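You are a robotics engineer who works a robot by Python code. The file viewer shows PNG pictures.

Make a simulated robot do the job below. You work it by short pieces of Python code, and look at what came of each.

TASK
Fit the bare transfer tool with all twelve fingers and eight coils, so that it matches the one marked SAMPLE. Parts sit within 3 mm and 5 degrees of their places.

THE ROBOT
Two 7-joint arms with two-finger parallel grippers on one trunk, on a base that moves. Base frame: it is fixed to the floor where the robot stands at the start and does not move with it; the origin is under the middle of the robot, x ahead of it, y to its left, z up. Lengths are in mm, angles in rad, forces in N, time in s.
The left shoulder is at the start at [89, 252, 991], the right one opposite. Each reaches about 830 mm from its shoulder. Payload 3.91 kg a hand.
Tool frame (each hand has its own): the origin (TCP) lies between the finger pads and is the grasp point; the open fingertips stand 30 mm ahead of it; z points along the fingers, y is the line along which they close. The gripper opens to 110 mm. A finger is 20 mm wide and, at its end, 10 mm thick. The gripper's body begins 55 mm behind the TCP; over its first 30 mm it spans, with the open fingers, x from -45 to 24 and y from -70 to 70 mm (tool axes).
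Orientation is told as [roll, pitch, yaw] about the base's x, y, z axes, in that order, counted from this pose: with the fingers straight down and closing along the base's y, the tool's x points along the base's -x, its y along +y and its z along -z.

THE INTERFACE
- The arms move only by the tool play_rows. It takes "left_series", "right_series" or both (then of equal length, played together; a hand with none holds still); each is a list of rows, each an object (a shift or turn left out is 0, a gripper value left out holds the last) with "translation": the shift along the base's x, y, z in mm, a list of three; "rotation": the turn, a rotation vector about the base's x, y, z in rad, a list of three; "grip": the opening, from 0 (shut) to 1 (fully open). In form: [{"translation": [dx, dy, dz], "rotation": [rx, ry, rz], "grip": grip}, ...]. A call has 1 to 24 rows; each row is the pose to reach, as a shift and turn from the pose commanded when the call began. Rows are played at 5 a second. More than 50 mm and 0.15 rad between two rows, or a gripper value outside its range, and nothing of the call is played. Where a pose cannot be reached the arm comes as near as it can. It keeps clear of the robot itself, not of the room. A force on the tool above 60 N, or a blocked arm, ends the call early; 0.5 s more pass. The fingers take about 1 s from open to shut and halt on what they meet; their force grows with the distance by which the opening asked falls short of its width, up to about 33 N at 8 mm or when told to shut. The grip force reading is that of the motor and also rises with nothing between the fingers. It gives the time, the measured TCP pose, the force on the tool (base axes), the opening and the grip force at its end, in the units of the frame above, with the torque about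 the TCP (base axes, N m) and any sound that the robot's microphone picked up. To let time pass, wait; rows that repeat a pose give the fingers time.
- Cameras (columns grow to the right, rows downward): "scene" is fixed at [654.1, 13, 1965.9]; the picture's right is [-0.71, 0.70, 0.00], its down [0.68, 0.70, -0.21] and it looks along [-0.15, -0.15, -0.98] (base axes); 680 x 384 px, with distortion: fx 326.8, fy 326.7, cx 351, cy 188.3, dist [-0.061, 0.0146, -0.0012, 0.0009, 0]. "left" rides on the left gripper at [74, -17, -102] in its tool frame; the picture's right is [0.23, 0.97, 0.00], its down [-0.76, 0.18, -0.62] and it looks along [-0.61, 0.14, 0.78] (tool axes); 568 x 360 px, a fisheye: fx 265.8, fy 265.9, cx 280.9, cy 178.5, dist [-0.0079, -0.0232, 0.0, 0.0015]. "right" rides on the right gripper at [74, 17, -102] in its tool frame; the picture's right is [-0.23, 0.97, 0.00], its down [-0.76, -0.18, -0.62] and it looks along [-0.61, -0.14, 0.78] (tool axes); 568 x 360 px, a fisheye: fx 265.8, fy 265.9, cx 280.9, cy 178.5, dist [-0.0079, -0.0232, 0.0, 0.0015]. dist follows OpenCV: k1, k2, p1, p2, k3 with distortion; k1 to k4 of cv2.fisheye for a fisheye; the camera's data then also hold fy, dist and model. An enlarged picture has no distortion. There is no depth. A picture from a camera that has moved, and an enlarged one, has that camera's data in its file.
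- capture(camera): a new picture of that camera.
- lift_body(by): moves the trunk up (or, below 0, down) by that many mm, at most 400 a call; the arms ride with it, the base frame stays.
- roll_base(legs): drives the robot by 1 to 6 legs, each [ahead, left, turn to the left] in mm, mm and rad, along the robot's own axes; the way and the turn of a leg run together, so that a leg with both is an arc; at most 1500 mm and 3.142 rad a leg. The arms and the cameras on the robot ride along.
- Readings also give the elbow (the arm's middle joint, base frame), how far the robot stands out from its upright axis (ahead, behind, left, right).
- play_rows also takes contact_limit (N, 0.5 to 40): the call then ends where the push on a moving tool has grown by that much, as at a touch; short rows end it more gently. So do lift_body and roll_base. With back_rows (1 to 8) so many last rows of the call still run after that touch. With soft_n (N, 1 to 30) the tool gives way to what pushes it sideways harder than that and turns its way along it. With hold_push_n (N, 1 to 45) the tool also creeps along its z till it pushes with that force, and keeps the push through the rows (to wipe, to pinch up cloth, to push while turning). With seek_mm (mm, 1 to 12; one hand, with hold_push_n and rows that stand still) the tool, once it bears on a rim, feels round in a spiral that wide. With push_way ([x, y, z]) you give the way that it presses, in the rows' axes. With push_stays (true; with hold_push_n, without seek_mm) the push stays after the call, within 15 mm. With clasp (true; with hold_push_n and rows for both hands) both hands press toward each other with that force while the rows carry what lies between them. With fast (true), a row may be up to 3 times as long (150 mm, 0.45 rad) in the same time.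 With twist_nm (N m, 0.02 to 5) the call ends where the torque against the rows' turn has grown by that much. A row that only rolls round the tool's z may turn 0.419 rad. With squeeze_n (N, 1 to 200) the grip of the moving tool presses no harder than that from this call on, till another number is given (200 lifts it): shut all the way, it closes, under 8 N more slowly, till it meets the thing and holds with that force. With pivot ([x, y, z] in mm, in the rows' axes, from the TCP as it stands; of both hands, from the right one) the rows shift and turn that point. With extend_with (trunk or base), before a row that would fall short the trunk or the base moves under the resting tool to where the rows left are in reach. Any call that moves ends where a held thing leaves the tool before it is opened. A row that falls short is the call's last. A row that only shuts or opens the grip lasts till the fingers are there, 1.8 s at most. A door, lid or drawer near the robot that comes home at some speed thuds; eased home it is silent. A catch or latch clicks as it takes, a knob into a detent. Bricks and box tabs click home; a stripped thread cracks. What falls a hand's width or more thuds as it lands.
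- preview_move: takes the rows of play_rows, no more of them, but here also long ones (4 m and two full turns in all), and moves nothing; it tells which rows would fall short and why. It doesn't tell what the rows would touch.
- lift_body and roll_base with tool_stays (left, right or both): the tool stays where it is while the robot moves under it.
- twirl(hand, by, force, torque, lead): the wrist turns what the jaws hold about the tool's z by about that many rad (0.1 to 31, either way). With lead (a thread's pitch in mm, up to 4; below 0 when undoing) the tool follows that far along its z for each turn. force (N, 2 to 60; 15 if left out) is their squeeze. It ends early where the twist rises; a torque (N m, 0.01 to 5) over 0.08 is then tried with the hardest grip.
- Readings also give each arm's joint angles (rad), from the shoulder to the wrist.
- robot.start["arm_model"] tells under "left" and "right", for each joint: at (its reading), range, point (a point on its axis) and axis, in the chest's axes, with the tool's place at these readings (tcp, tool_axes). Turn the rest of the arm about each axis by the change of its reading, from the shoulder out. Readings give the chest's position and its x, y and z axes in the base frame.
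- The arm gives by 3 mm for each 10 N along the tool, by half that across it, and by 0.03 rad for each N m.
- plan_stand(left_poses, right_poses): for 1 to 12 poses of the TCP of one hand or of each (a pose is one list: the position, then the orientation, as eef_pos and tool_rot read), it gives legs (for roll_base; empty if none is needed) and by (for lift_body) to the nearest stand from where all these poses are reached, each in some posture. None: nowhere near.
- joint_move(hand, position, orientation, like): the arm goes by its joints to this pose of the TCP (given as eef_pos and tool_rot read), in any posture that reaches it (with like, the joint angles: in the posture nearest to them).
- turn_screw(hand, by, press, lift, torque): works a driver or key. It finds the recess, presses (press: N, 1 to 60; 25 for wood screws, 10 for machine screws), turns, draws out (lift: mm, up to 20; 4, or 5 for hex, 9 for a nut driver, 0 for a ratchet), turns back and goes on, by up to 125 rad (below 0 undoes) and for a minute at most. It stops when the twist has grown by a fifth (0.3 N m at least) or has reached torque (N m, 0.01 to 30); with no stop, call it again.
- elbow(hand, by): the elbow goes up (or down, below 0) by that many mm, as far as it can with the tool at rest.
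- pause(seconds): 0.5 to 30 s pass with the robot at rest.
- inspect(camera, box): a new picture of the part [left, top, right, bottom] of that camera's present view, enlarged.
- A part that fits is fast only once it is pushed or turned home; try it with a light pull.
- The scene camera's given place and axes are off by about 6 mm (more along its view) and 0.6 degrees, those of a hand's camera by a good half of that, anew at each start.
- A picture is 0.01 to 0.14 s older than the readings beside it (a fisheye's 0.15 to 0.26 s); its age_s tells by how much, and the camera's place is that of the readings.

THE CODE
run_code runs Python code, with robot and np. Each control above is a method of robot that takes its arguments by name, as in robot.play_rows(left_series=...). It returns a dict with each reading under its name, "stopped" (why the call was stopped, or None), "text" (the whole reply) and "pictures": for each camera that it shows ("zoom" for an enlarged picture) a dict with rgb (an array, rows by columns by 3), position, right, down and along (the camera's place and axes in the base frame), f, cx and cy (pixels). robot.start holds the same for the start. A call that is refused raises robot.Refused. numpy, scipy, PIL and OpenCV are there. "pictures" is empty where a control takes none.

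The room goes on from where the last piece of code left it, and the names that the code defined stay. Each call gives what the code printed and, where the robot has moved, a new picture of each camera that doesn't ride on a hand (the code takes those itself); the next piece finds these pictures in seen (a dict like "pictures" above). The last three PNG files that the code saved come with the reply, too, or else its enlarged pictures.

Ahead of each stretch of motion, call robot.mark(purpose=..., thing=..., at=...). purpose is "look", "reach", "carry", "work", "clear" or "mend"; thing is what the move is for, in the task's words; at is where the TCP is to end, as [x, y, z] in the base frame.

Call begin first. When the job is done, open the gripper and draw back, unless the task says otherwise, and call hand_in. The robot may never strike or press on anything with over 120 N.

Request:
begin()

```text
The code runs in /workdir/runs/start0.
time_s: 0.0
left_eef_pos: [431.2, -18.9, 1130.5]
left_tool_rot: [0.0, 0.0, 0.002]
left_ft_force: [0.8, 0.4, -0.2]
left_wrist_torque: [-0.04, -0.01, -0.03]
left_finger_gap: 109.9
left_gripper_force: 0.0
left_joint angles: [2.766, 0.068, -1.262, 1.295, -1.073, 2.011, -1.712]
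left_elbow: [365.9, 246.9, 1178.3]
right_eef_pos: [345.0, -488.2, 1068.9]
right_tool_rot: [0.0, 0.0, -0.001]
right_ft_force: [0.4, 0.4, -0.2]
right_wrist_torque: [0.01, 0.03, 0.01]
right_finger_gap: 110.4
right_gripper_force: 0.1
right_joint angles: [0.997, 2.105, 0.049, 1.824, 2.189, -1.838, 0.253]
right_elbow: [54.9, -538.9, 1163.1]
trunk travel left (down, up): [-250.0, 264.0]
robot x, y, heading: [-3.5, 2.8, 0.004]
stands out: [479.0, 321.0, 319.0, 612.0]
chest position: [73.8, 0.8, 1002.9]
chest axes: [[0.8068, 0.0, -0.5908], [0.0, 1.0, 0.0], [0.5908, 0.0, 0.8068]]
at 0 s; pictures: scene
```

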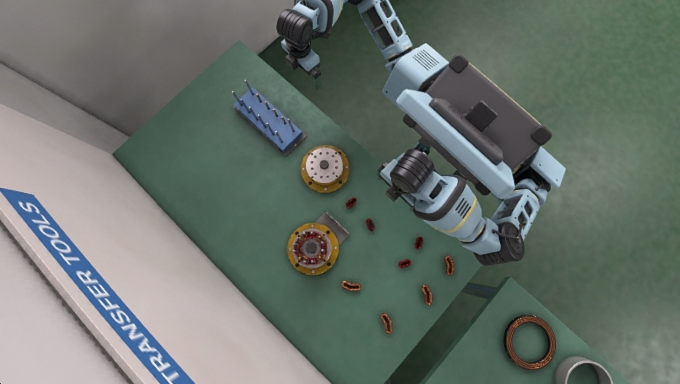

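```python
import numpy as np, cv2, json
from PIL import Image
print(robot.start.keys())
for k,v in robot.start.items():
    if k not in('pictures','text'): print(k,v)
P=robot.start['pictures']
for c,p in P.items():
    print(c,{k:(v if k!='rgb' else v.shape) for k,v in p.items()})
r=robot.inspect(camera='scene',box=[270,200,370,290])
print(r['text'])
Image.fromarray(r['pictures']['zoom']['rgb']).save('a.png')
r=robot.inspect(camera='scene',box=[280,130,390,240])
Image.fromarray(r['pictures']['zoom']['rgb']).save('b.png')
r=robot.inspect(camera='scene',box=[215,65,325,165])
Image.fromarray(r['pictures']['zoom']['rgb']).save('c.png')
print({k:(v if k!='rgb' else v.shape) for k,v in r['pictures']['zoom'].items()})
```

```text
dict_keys(['stopped', 'text', 'time_s', 'left_eef_pos', 'left_tool_rot', 'left_ft_force', 'left_wrist_torque', 'left_finger_gap', 'left_gripper_force', 'left_joint angles', 'left_elbow', 'right_eef_pos', 'right_tool_rot', 'right_ft_force', 'right_wrist_torque', 'right_finger_gap', 'right_gripper_force', 'right_joint angles', 'right_elbow', 'trunk travel left (down, up)', 'robot x, y, heading', 'stands out', 'chest position', 'chest axes', 'pictures', 'arm_model'])
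stopped None
time_s 0.0
left_eef_pos [431.2, -18.9, 1130.5]
left_tool_rot [0.0, 0.0, 0.002]
left_ft_force [0.8, 0.4, -0.2]
left_wrist_torque [-0.04, -0.01, -0.03]
left_finger_gap 109.9
left_gripper_force 0.0
left_joint angles [2.766, 0.068, -1.262, 1.295, -1.073, 2.011, -1.712]
left_elbow [365.9, 246.9, 1178.3]
right_eef_pos [345.0, -488.2, 1068.9]
right_tool_rot [0.0, 0.0, -0.001]
right_ft_force [0.4, 0.4, -0.2]
right_wrist_torque [0.01, 0.03, 0.01]
right_finger_gap 110.4
right_gripper_force 0.1
right_joint angles [0.997, 2.105, 0.049, 1.824, 2.189, -1.838, 0.253]
right_elbow [54.9, -538.9, 1163.1]
trunk travel left (down, up) [-250.0, 264.0]
robot x, y, heading [-3.5, 2.8, 0.004]
stands out [479.0, 321.0, 319.0, 612.0]
chest position [73.8, 0.8, 1002.9]
chest axes [[0.8068, 0.0, -0.5908], [0.0, 1.0, 0.0], [0.5908, 0.0, 0.8068]]
arm_model {'left': {'at': [2.76687, 0.06877, -1.2624, 1.29503, -1.07268, 2.00992, -1.71164], 'range': [[-1.15192, 2.96706], [-0.40143, 2.56563], [-2.56563, 2.56563], [0.03491, 2.51327], [-2.86234, 2.86234], [-2.00713, 2.00713], [-3.00197, 3.00197]], 'point': [[20.0, 182.0, 0.0], [20.0, 252.0, 0.0], [56.5, 258.9, 92.7], [133.8, 246.3, 314.1], [131.8, 168.0, 380.6], [100.6, -19.1, 468.0], [133.2, -19.2, 423.7]], 'axis': [[0.0, -1.0, 0.0], [-0.9306, 0.0, 0.3661], [-0.3652, -0.0687, -0.9284], [0.8943, -0.3028, -0.3294], [0.1493, 0.896, -0.4183], [0.7978, 0.1408, 0.5862], [-0.5922, 0.0003, 0.8058]], 'slides': [False, False, False, False, False, False, False], 'tcp': [213.1, -19.2, 314.9], 'tool_axes': [[-0.8058, -0.0004, -0.5922], [-0.0002, 1.0, -0.0005], [0.5922, -0.0003, -0.8058]]}, 'right': {'at': [0.99658, 2.10434, 0.04957, 1.82422, 2.18934, -1.83783, 0.25325], 'range': [[-1.15192, 2.96706], [-0.40143, 2.56563], [-2.56563, 2.56563], [0.03491, 2.51327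], [-2.86234, 2.86234], [-2.00713, 2.00713], [-3.00197, 3.00197]], 'point': [[20.0, -182.0, 0.0], [20.0, -252.0, 0.0], [-22.6, -338.0, 27.6], [-106.9, -537.8, 117.8], [-56.8, -539.0, 207.5], [68.0, -488.8, 367.3], [100.5, -488.8, 323.0]], 'axis': [[0.0, -1.0, 0.0], [-0.5432, 0.0, -0.8396], [-0.4271, -0.861, 0.2763], [-0.7489, 0.508, 0.4254], [0.5975, 0.2403, 0.765], [0.2009, -0.9685, 0.1472], [0.5911, 0.0, -0.8066]], 'slides': [False, False, False, False, False, False, False], 'tcp': [180.3, -488.8, 214.1], 'tool_axes': [[-0.8066, 0.0016, -0.5911], [0.0013, 1.0, 0.0009], [0.5911, 0.0, -0.8066]]}}
scene {'position': array([ 654.1,   13. , 1965.9]), 'right': array([-0.7147,  0.6994,  0.    ]), 'down': array([ 0.6842,  0.6991, -0.2078]), 'along': array([-0.1453, -0.1485, -0.9782]), 'f': 326.8, 'cx': 351.0, 'cy': 188.3, 'fy': 326.7, 'dist': array([-0.061 ,  0.0146, -0.0012,  0.0009,  0.    ]), 'model': 'radial', 'age_s': 0.049, 'rgb': (384, 680, 3)}
right {'position': array([ 271.2, -471.7, 1169.7]), 'right': array([ 0.2291,  0.9734, -0.0017]), 'down': array([ 0.7608, -0.178 ,  0.6241]), 'along': array([ 0.6072, -0.1442, -0.7813]), 'f': 265.8, 'cx': 280.9, 'cy': 178.5, 'fy': 265.9, 'dist': array([-0.0079, -0.0232,  0.    ,  0.0015]), 'model': 'fisheye', 'age_s': 0.229, 'rgb': (360, 568, 3)}
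left {'position': array([ 357.4,  -38.4, 1231.8]), 'right': array([-0.2291,  0.9734, -0.002 ]), 'down': array([0.7605, 0.1803, 0.6238]), 'along': array([ 0.6077,  0.1414, -0.7815]), 'f': 265.8, 'cx': 280.9, 'cy': 178.5, 'fy': 265.9, 'dist': array([-0.0079, -0.0232,  0.    ,  0.0015]), 'model': 'fisheye', 'age_s': 0.241, 'rgb': (360, 568, 3)}
4.22 times; it has an f, cx and cy of its own
{'position': array([ 654.1,   13. , 1965.9]), 'right': array([-0.7147,  0.6994,  0.    ]), 'down': array([ 0.6842,  0.6991, -0.2078]), 'along': array([-0.1453, -0.1485, -0.9782]), 'f': 1231.0, 'cx': 650.0, 'cy': 472.7, 'age_s': 0.049, 'rgb': (385, 680, 3)}
at 0 s; pictures: a.png, b.png, c.png
```

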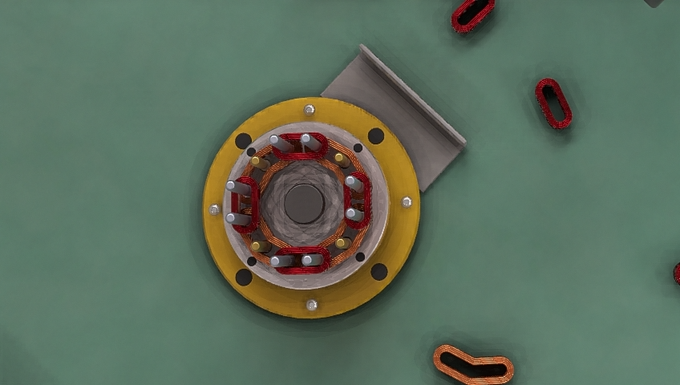

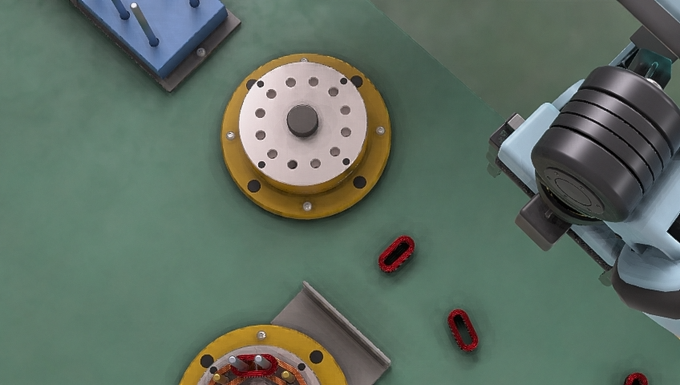

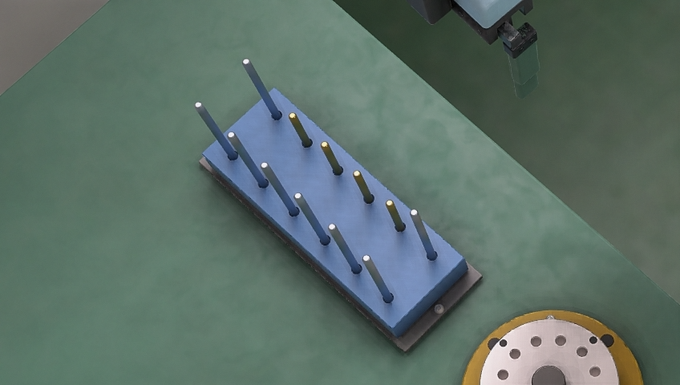

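```python
def sv(p,n,s=1):
    im=Image.fromarray(p['rgb'] if isinstance(p,dict) else p)
    if s!=1: im=im.resize((int(im.width*s),int(im.height*s)),Image.LANCZOS)
    im.save(n)
def zoom(cam,box):
    return robot.inspect(camera=cam,box=box)['pictures']['zoom']
sv(P['left'],'a.png',2); sv(P['right'],'b.png',2)
zs=zoom('scene',[283,220,343,276]); sv(zs,'c.png',2)
```

```text
at 0 s; pictures: a.png, b.png, c.png
```

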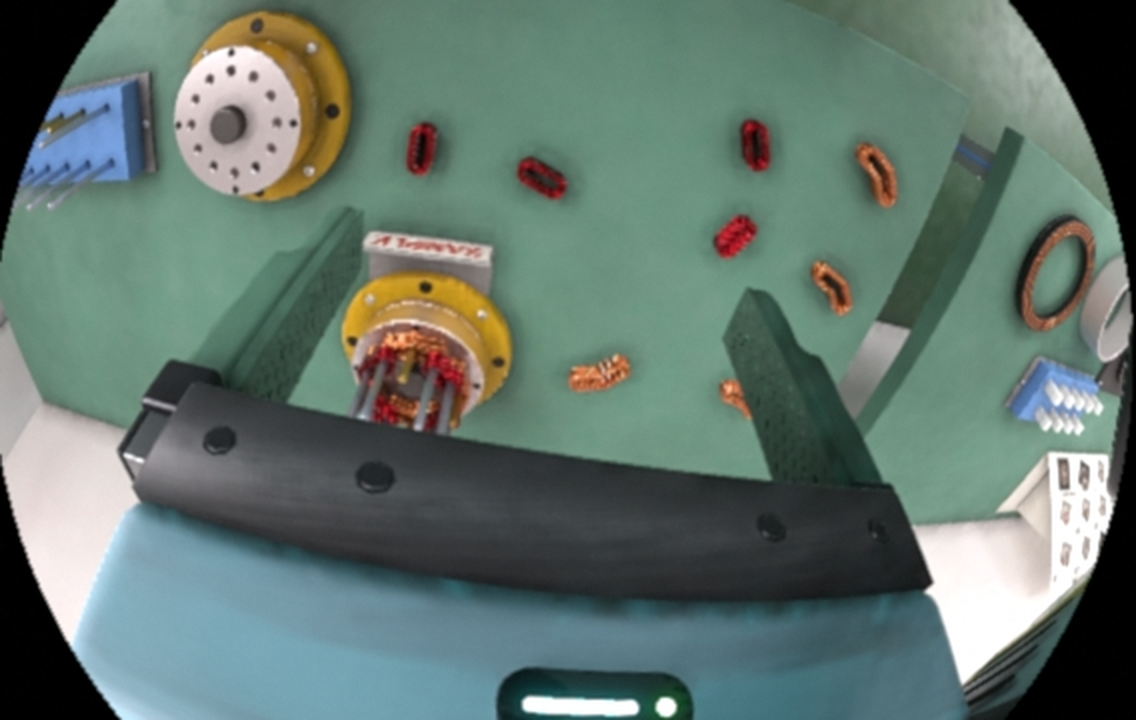

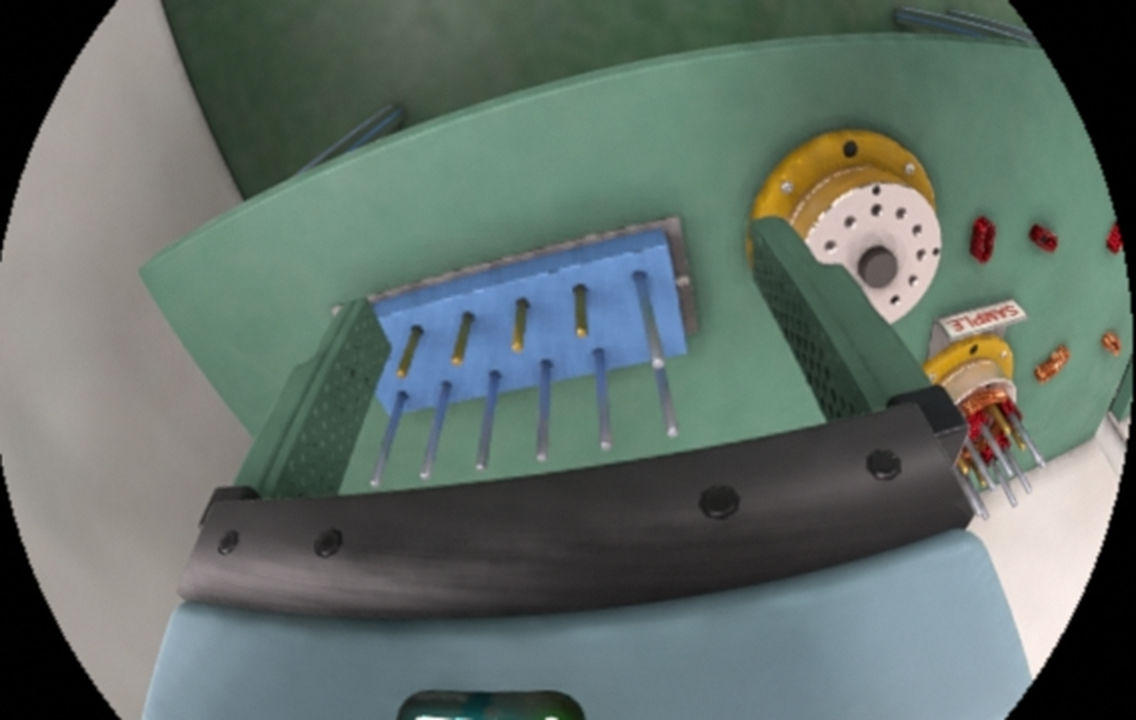

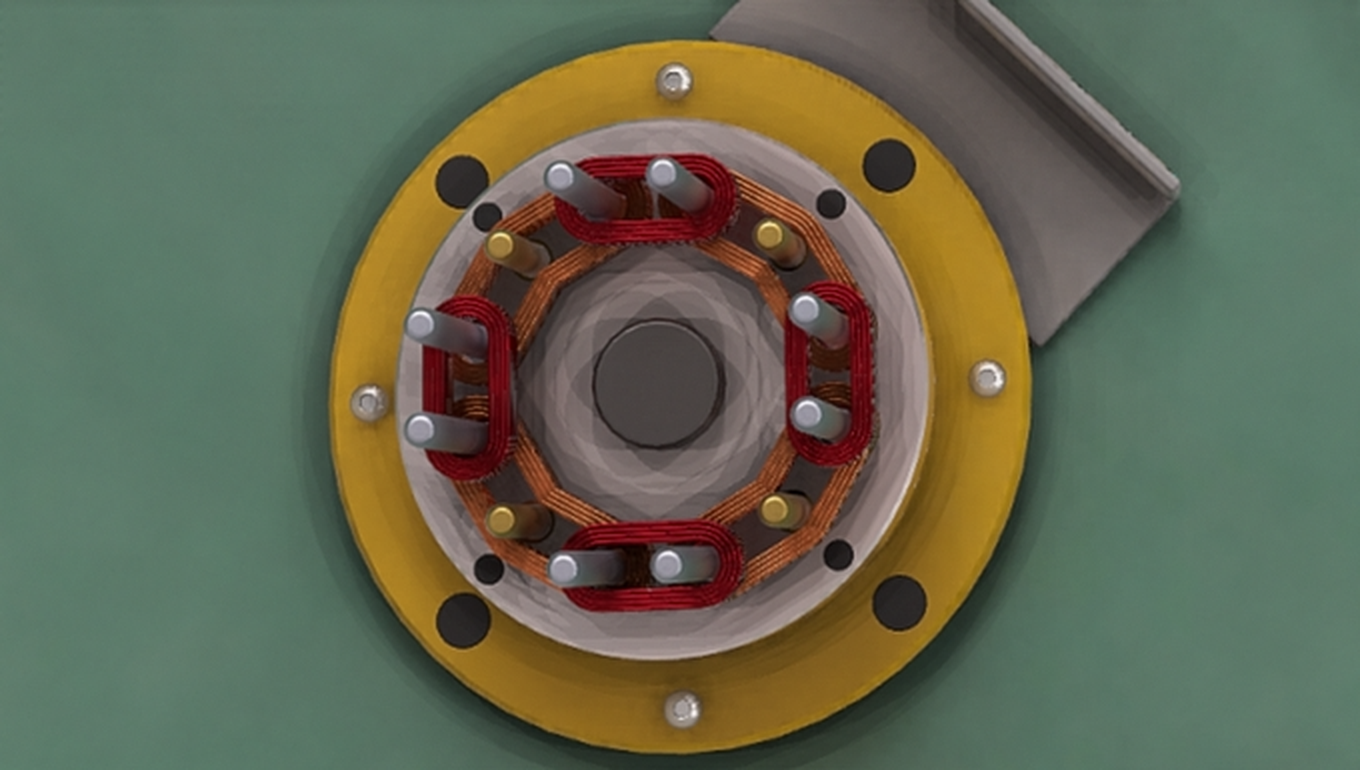

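```python
z1=zoom('left',[160,105,270,225]); sv(z1,'a.png',2)
z2=zoom('left',[500,210,568,310]); sv(z2,'b.png',2)
z3=zoom('right',[440,145,540,270]); sv(z3,'c.png',2)
for z in (z1,z2,z3): print({k:(v if k!='rgb' else v.shape) for k,v in z.items()})
```

```text
{'position': array([ 357.4,  -38.4, 1231.8]), 'right': array([-0.2291,  0.9734, -0.002 ]), 'down': array([0.7605, 0.1803, 0.6238]), 'along': array([ 0.6077,  0.1414, -0.7815]), 'f': 1139.8, 'cx': 595.2, 'cy': 350.2, 'age_s': 0.241, 'rgb': (568, 568, 3)}
{'position': array([ 357.4,  -38.4, 1231.8]), 'right': array([-0.2291,  0.9734, -0.002 ]), 'down': array([0.7605, 0.1803, 0.6238]), 'along': array([ 0.6077,  0.1414, -0.7815]), 'f': 286.4, 'cx': -46.2, 'cy': -46.2, 'age_s': 0.241, 'rgb': (568, 568, 3)}
{'position': array([ 271.2, -471.7, 1169.7]), 'right': array([ 0.2291,  0.9734, -0.0017]), 'down': array([ 0.7608, -0.178 ,  0.6241]), 'along': array([ 0.6072, -0.1442, -0.7813]), 'f': 542.4, 'cx': -374.8, 'cy': 173.2, 'age_s': 0.229, 'rgb': (568, 568, 3)}
at 0 s; pictures: a.png, b.png, c.png
```

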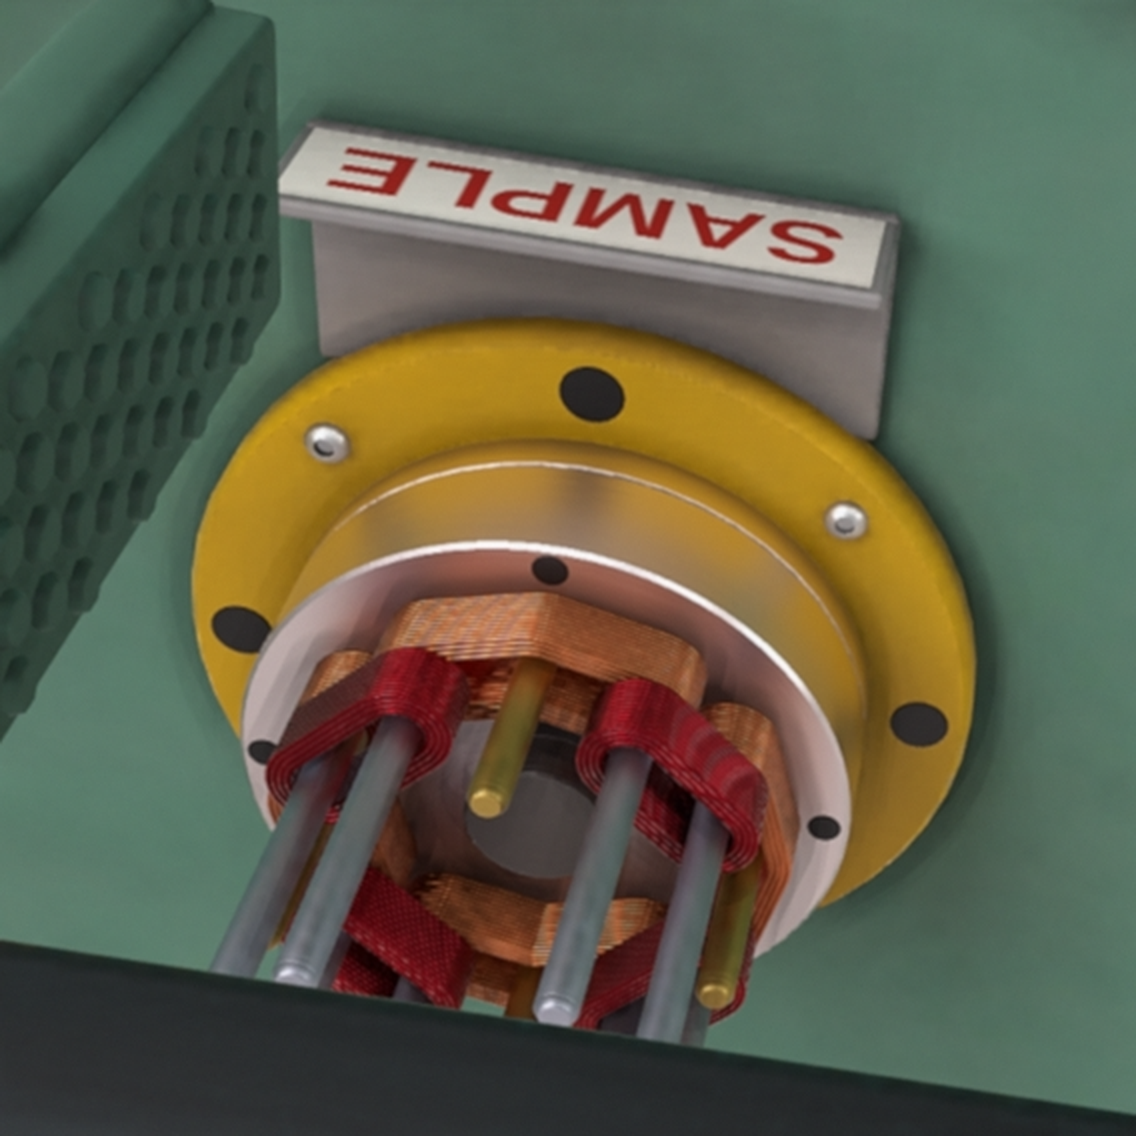

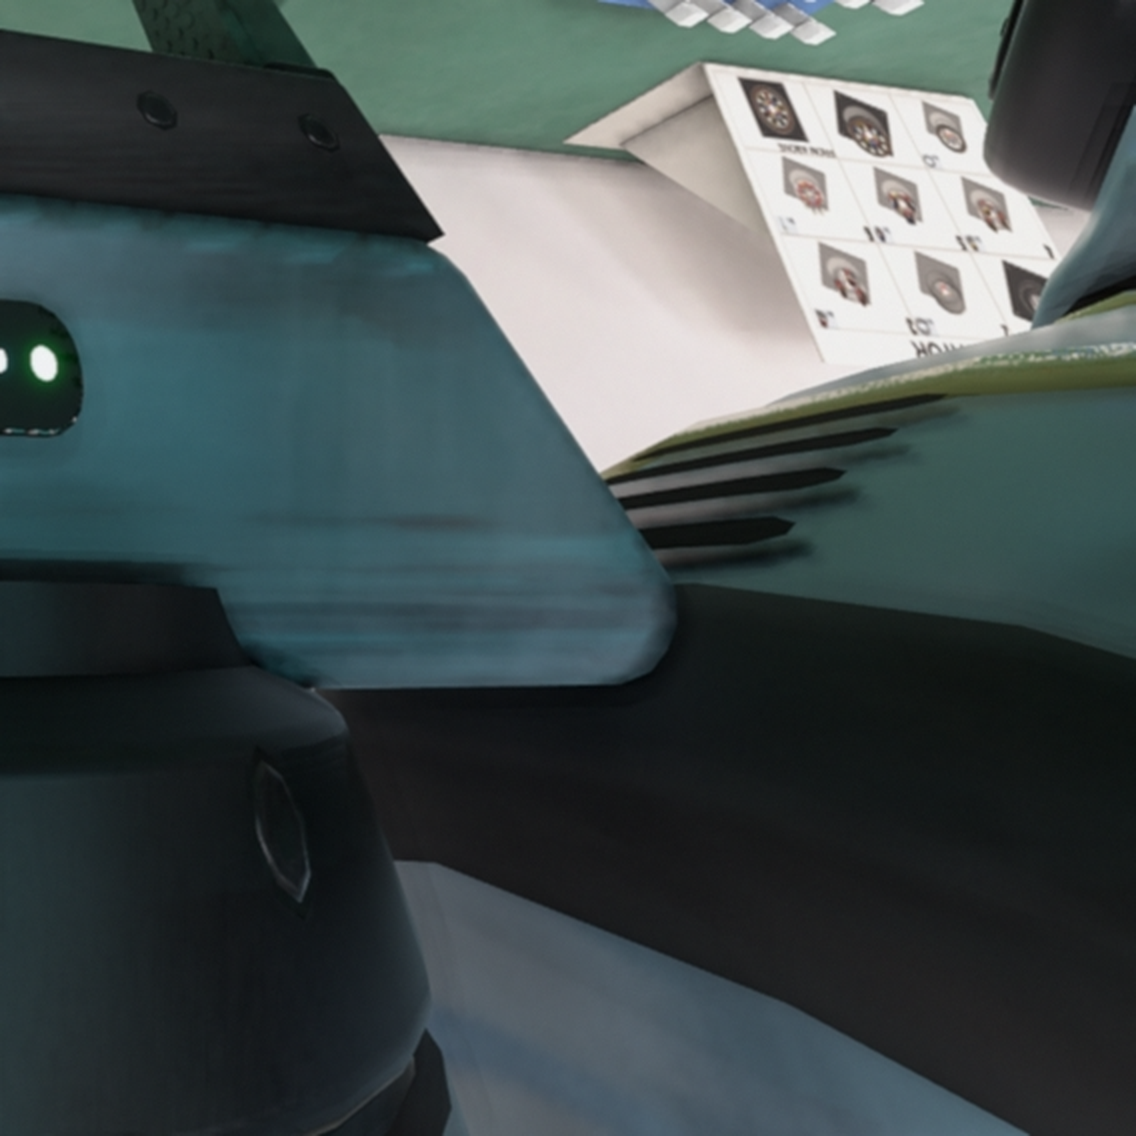

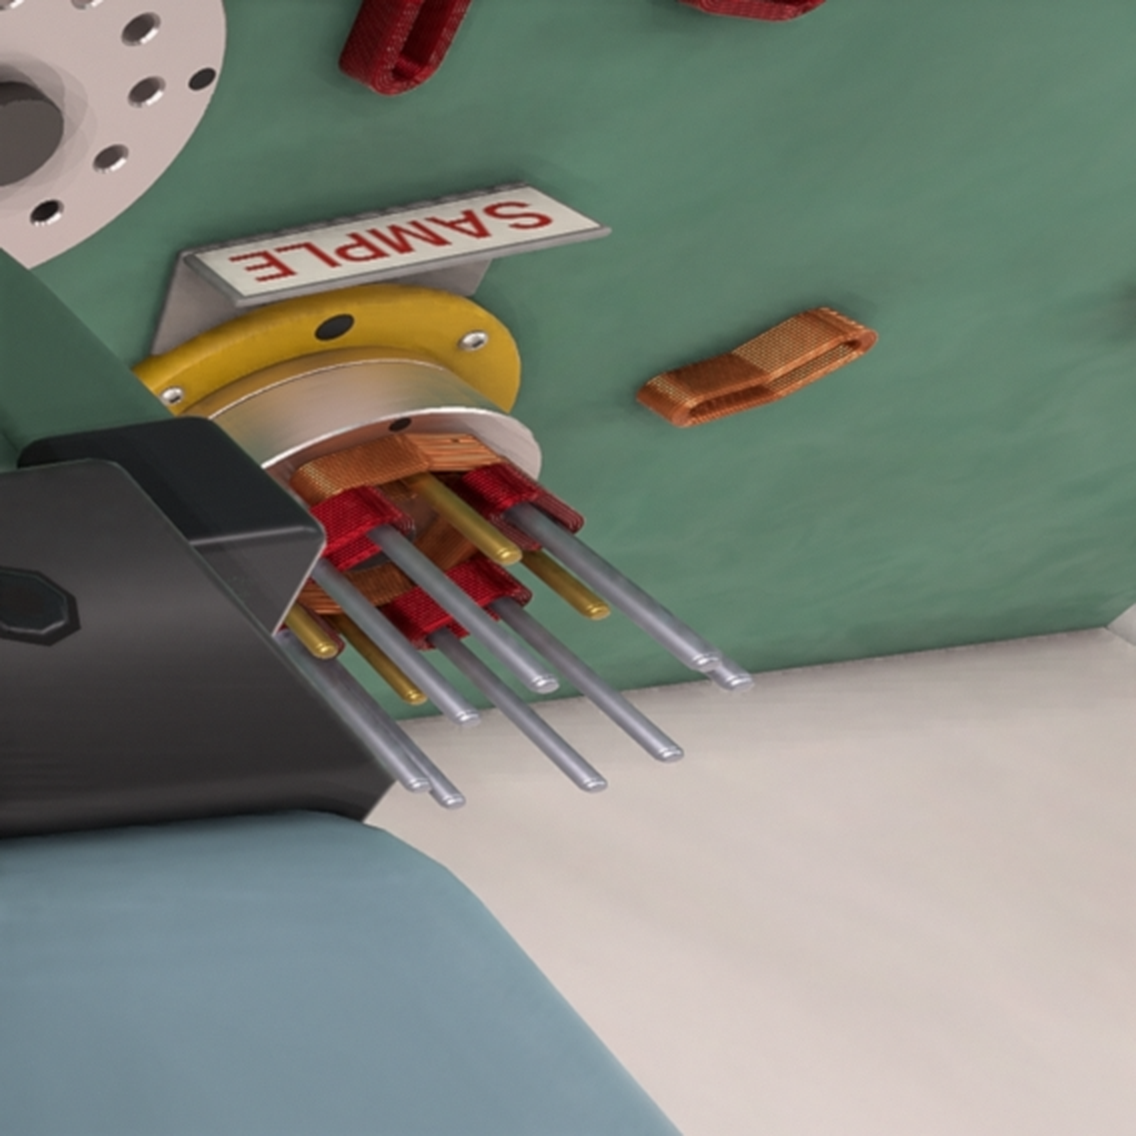

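```python
Z={}
Z['s_tool']=zoom('scene',[296,141,354,197]); sv(Z['s_tool'],'a.png',2)
Z['l_tool']=zoom('left',[82,2,182,104]); sv(Z['l_tool'],'b.png',2)
Z['r_tool']=zoom('right',[375,62,475,165]); sv(Z['r_tool'],'c.png',2)
Z['s_samp']=zs; Z['l_samp']=z1; Z['r_samp']=z3
for k,z in Z.items(): print(k,z['f'],z['cx'],z['cy'],z['rgb'].shape)
```

```text
s_tool 2240.2 518.6 325.2 (385, 680, 3)
l_tool 664.2 835.4 755.2 (568, 568, 3)
r_tool 885.7 -328.0 576.2 (568, 568, 3)
s_samp 2219.1 599.8 -215.7 (385, 680, 3)
l_samp 1139.8 595.2 350.2 (568, 568, 3)
r_samp 542.4 -374.8 173.2 (568, 568, 3)
at 0 s; pictures: a.png, b.png, c.png
```

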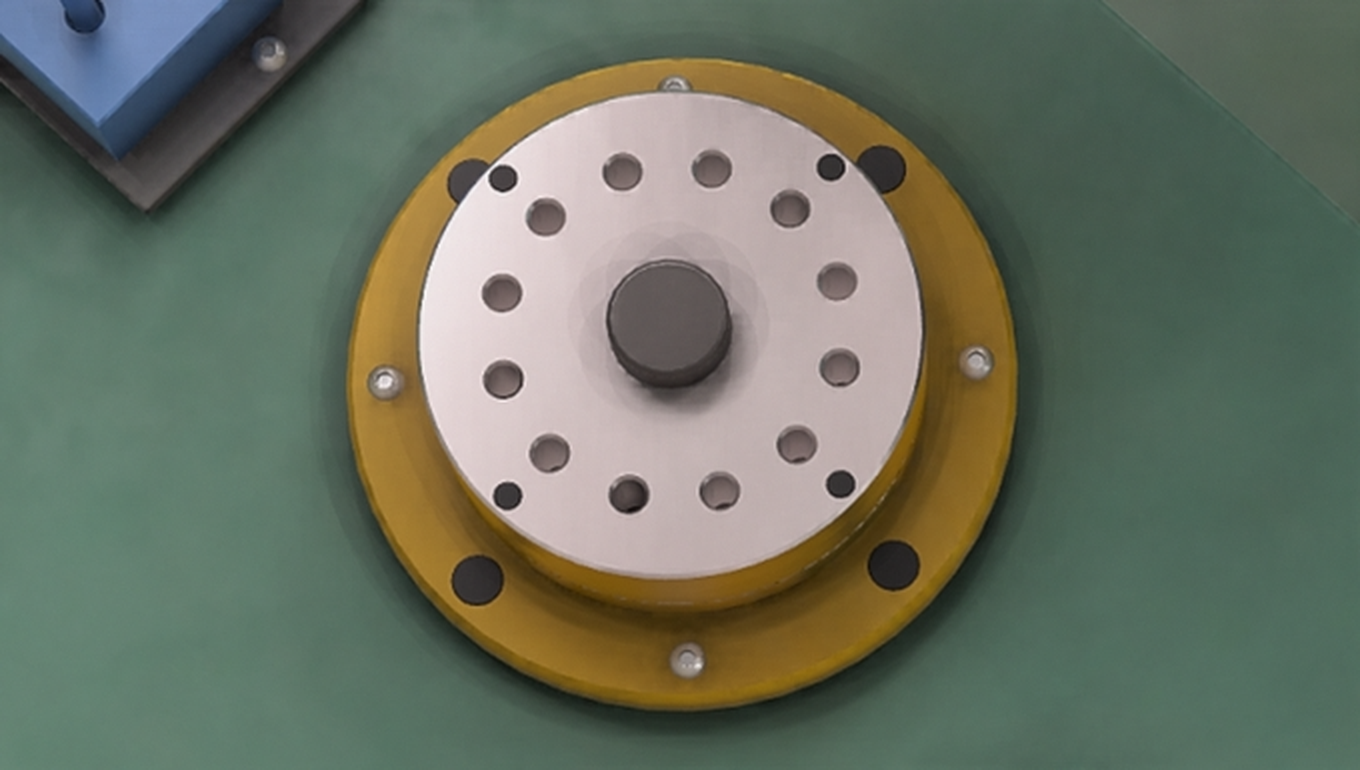

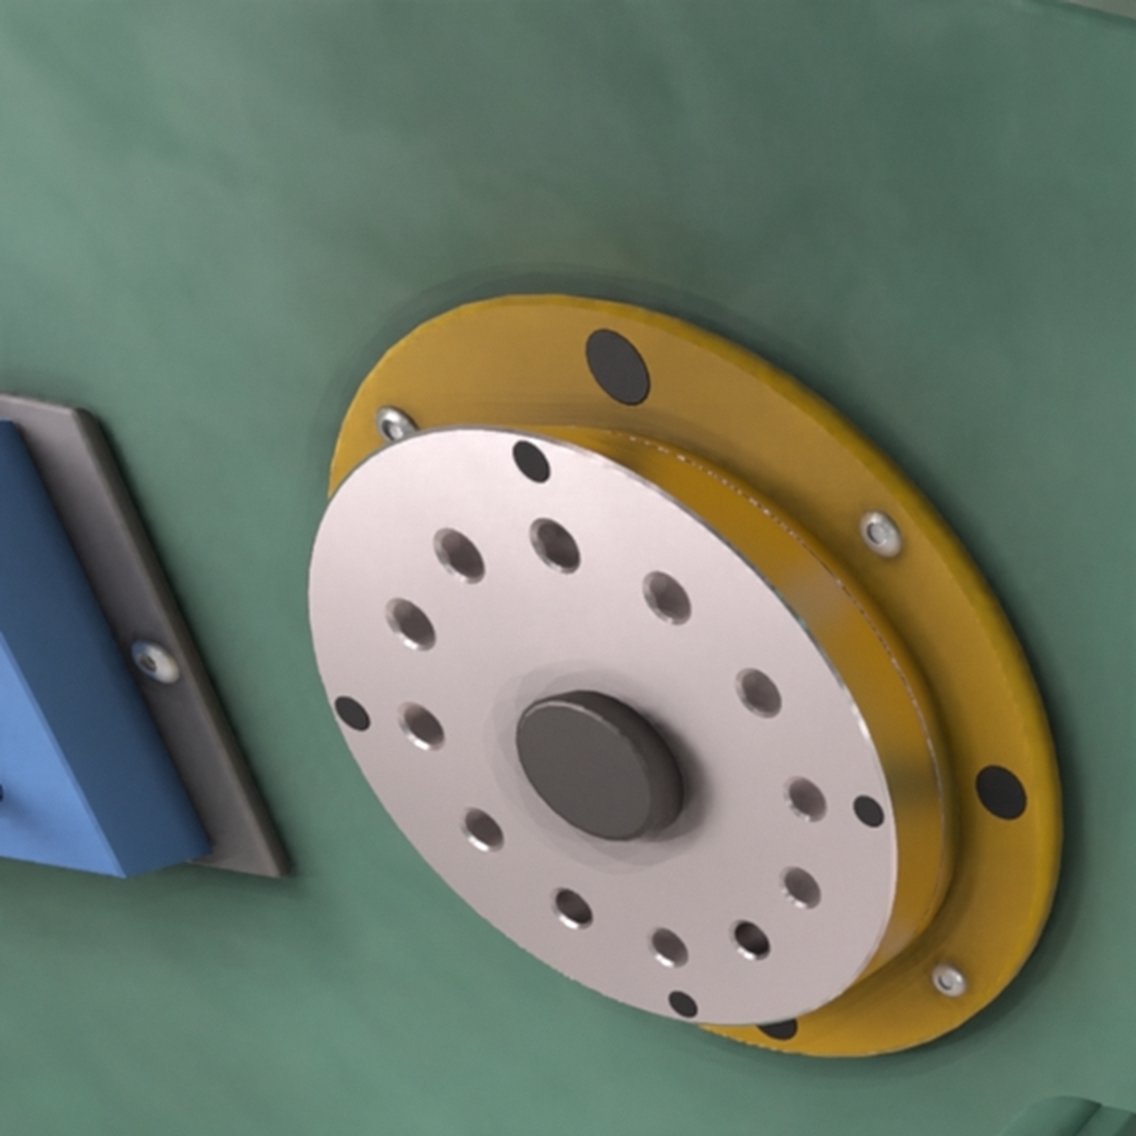

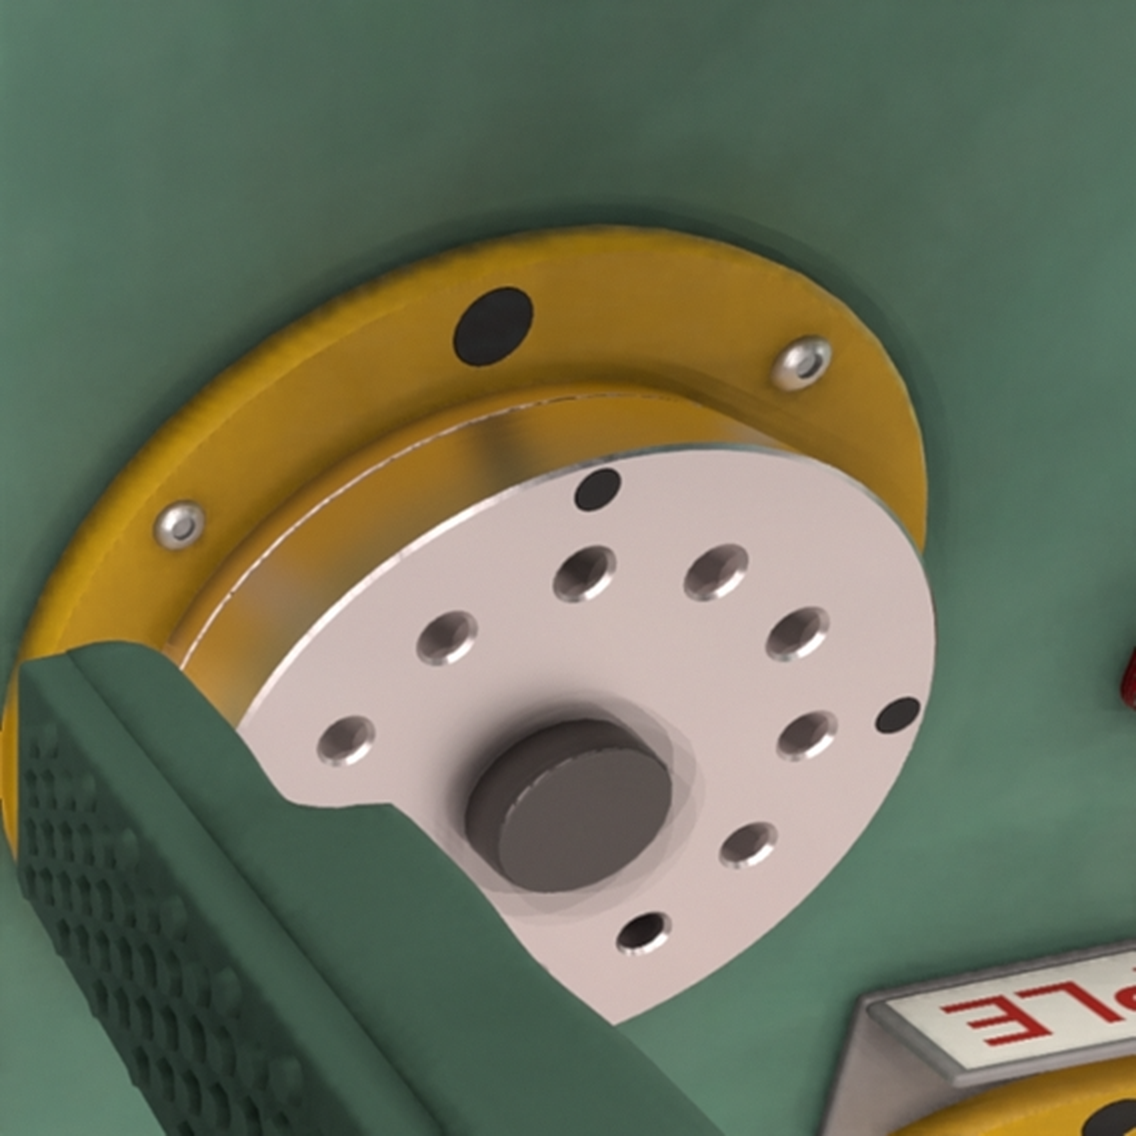

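```python
np.set_printoptions(precision=2,suppress=True,linewidth=150)
def ray(p,u,v,s=1):
    u=(u+0.5)/s-0.5; v=(v+0.5)/s-0.5
    x=(u-p['cx'])/p['f']; y=(v-p['cy'])/p.get('fy',p['f'])
    if p.get('model')=='fisheye':
        q=cv2.fisheye.undistortPoints(np.array([[[x,y]]],float),np.eye(3),np.array(p['dist'],float))[0,0]; x,y=q
    elif p.get('model')=='radial':
        q=cv2.undistortPoints(np.array([[[x,y]]],float),np.eye(3),np.array(p['dist'],float))[0,0]; x,y=q
    d=x*p['right']+y*p['down']+p['along']
    return np.array(p['position'],float),d/np.linalg.norm(d)
def tri(rs):
    A=np.zeros((3,3));b=np.zeros(3)
    for o,d in rs:
        M=np.eye(3)-np.outer(d,d);A+=M;b+=M@o
    X=np.linalg.solve(A,b)
    return X,[round(float(np.linalg.norm(np.cross(X-o,d))),2) for o,d in rs]
def onz(r,z):
    o,d=r; return o+d*(z-o[2])/d[2]
obs={'dot-x':{'s_tool':(831,167),'l_tool':(531,461),'r_tool':(597,489)},
'dot+y':{'s_tool':(840,484),'l_tool':(869,811),'r_tool':(897,715)},
'dot+x':{'s_tool':(507,495),'l_tool':(683,1004)},
'dot-y':{'s_tool':(503,178),'l_tool':(352,713)},
'h-x':{'s_tool':(790,208),'l_tool':(555,545),'r_tool':(584,574)},
'h+y':{'s_tool':(797,444),'l_tool':(806,799),'r_tool':(806,736)},
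'big-x':{'s_tool':(881,169),'l_tool':(618,367),'r_tool':(493,326)},
'scr':{'s_tool':(976,362),'l_tool':(881,534),'r_tool':(803,362)},
}
for k,o in obs.items():
    print(k,*tri([ray(Z[c],*uv,2) for c,uv in o.items()]))
    if len(o)==3: print('   lr',*tri([ray(Z[c],*uv,2) for c,uv in o.items() if c[0]!='s']))
Z['s_rack']=zoom('scene',[226,75,310,160]); sv(Z['s_rack'],'a.png',2)
Z['r_rack']=zoom('right',[175,100,355,255]); sv(Z['r_rack'],'b.png',2)
Z['l_rack']=zoom('left',[8,30,85,110]); sv(Z['l_rack'],'c.png',2)
```

```text
dot-x [ 425.69 -285.13  851.11] [11.07, 8.21, 5.46]
   lr [ 418.24 -284.48  858.24] [1.21, 1.21]
dot+y [ 483.71 -221.69  850.79] [10.4, 8.08, 5.79]
   lr [ 475.41 -221.53  858.19] [1.63, 1.63]
dot+x [ 552.35 -290.78  829.56] [5.23, 5.23]
dot-y [ 492.3  -354.54  833.08] [7.07, 7.07]
h-x [ 441.29 -284.45  850.92] [10.81, 8.24, 5.43]
   lr [ 433.62 -283.7   858.14] [1.34, 1.34]
h+y [ 484.47 -237.15  850.67] [10.18, 8.05, 5.61]
   lr [ 476.25 -236.81  857.98] [1.65, 1.65]
big-x [ 408.13 -286.01  810.86] [11.52, 8.43, 5.57]
   lr [ 400.81 -285.26  818.75] [1.28, 1.28]
scr [ 427.76 -228.82  811.81] [11.46, 8.26, 5.84]
   lr [ 420.21 -228.6   819.6 ] [1.39, 1.39]
at 0 s; pictures: a.png, b.png, c.png
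```

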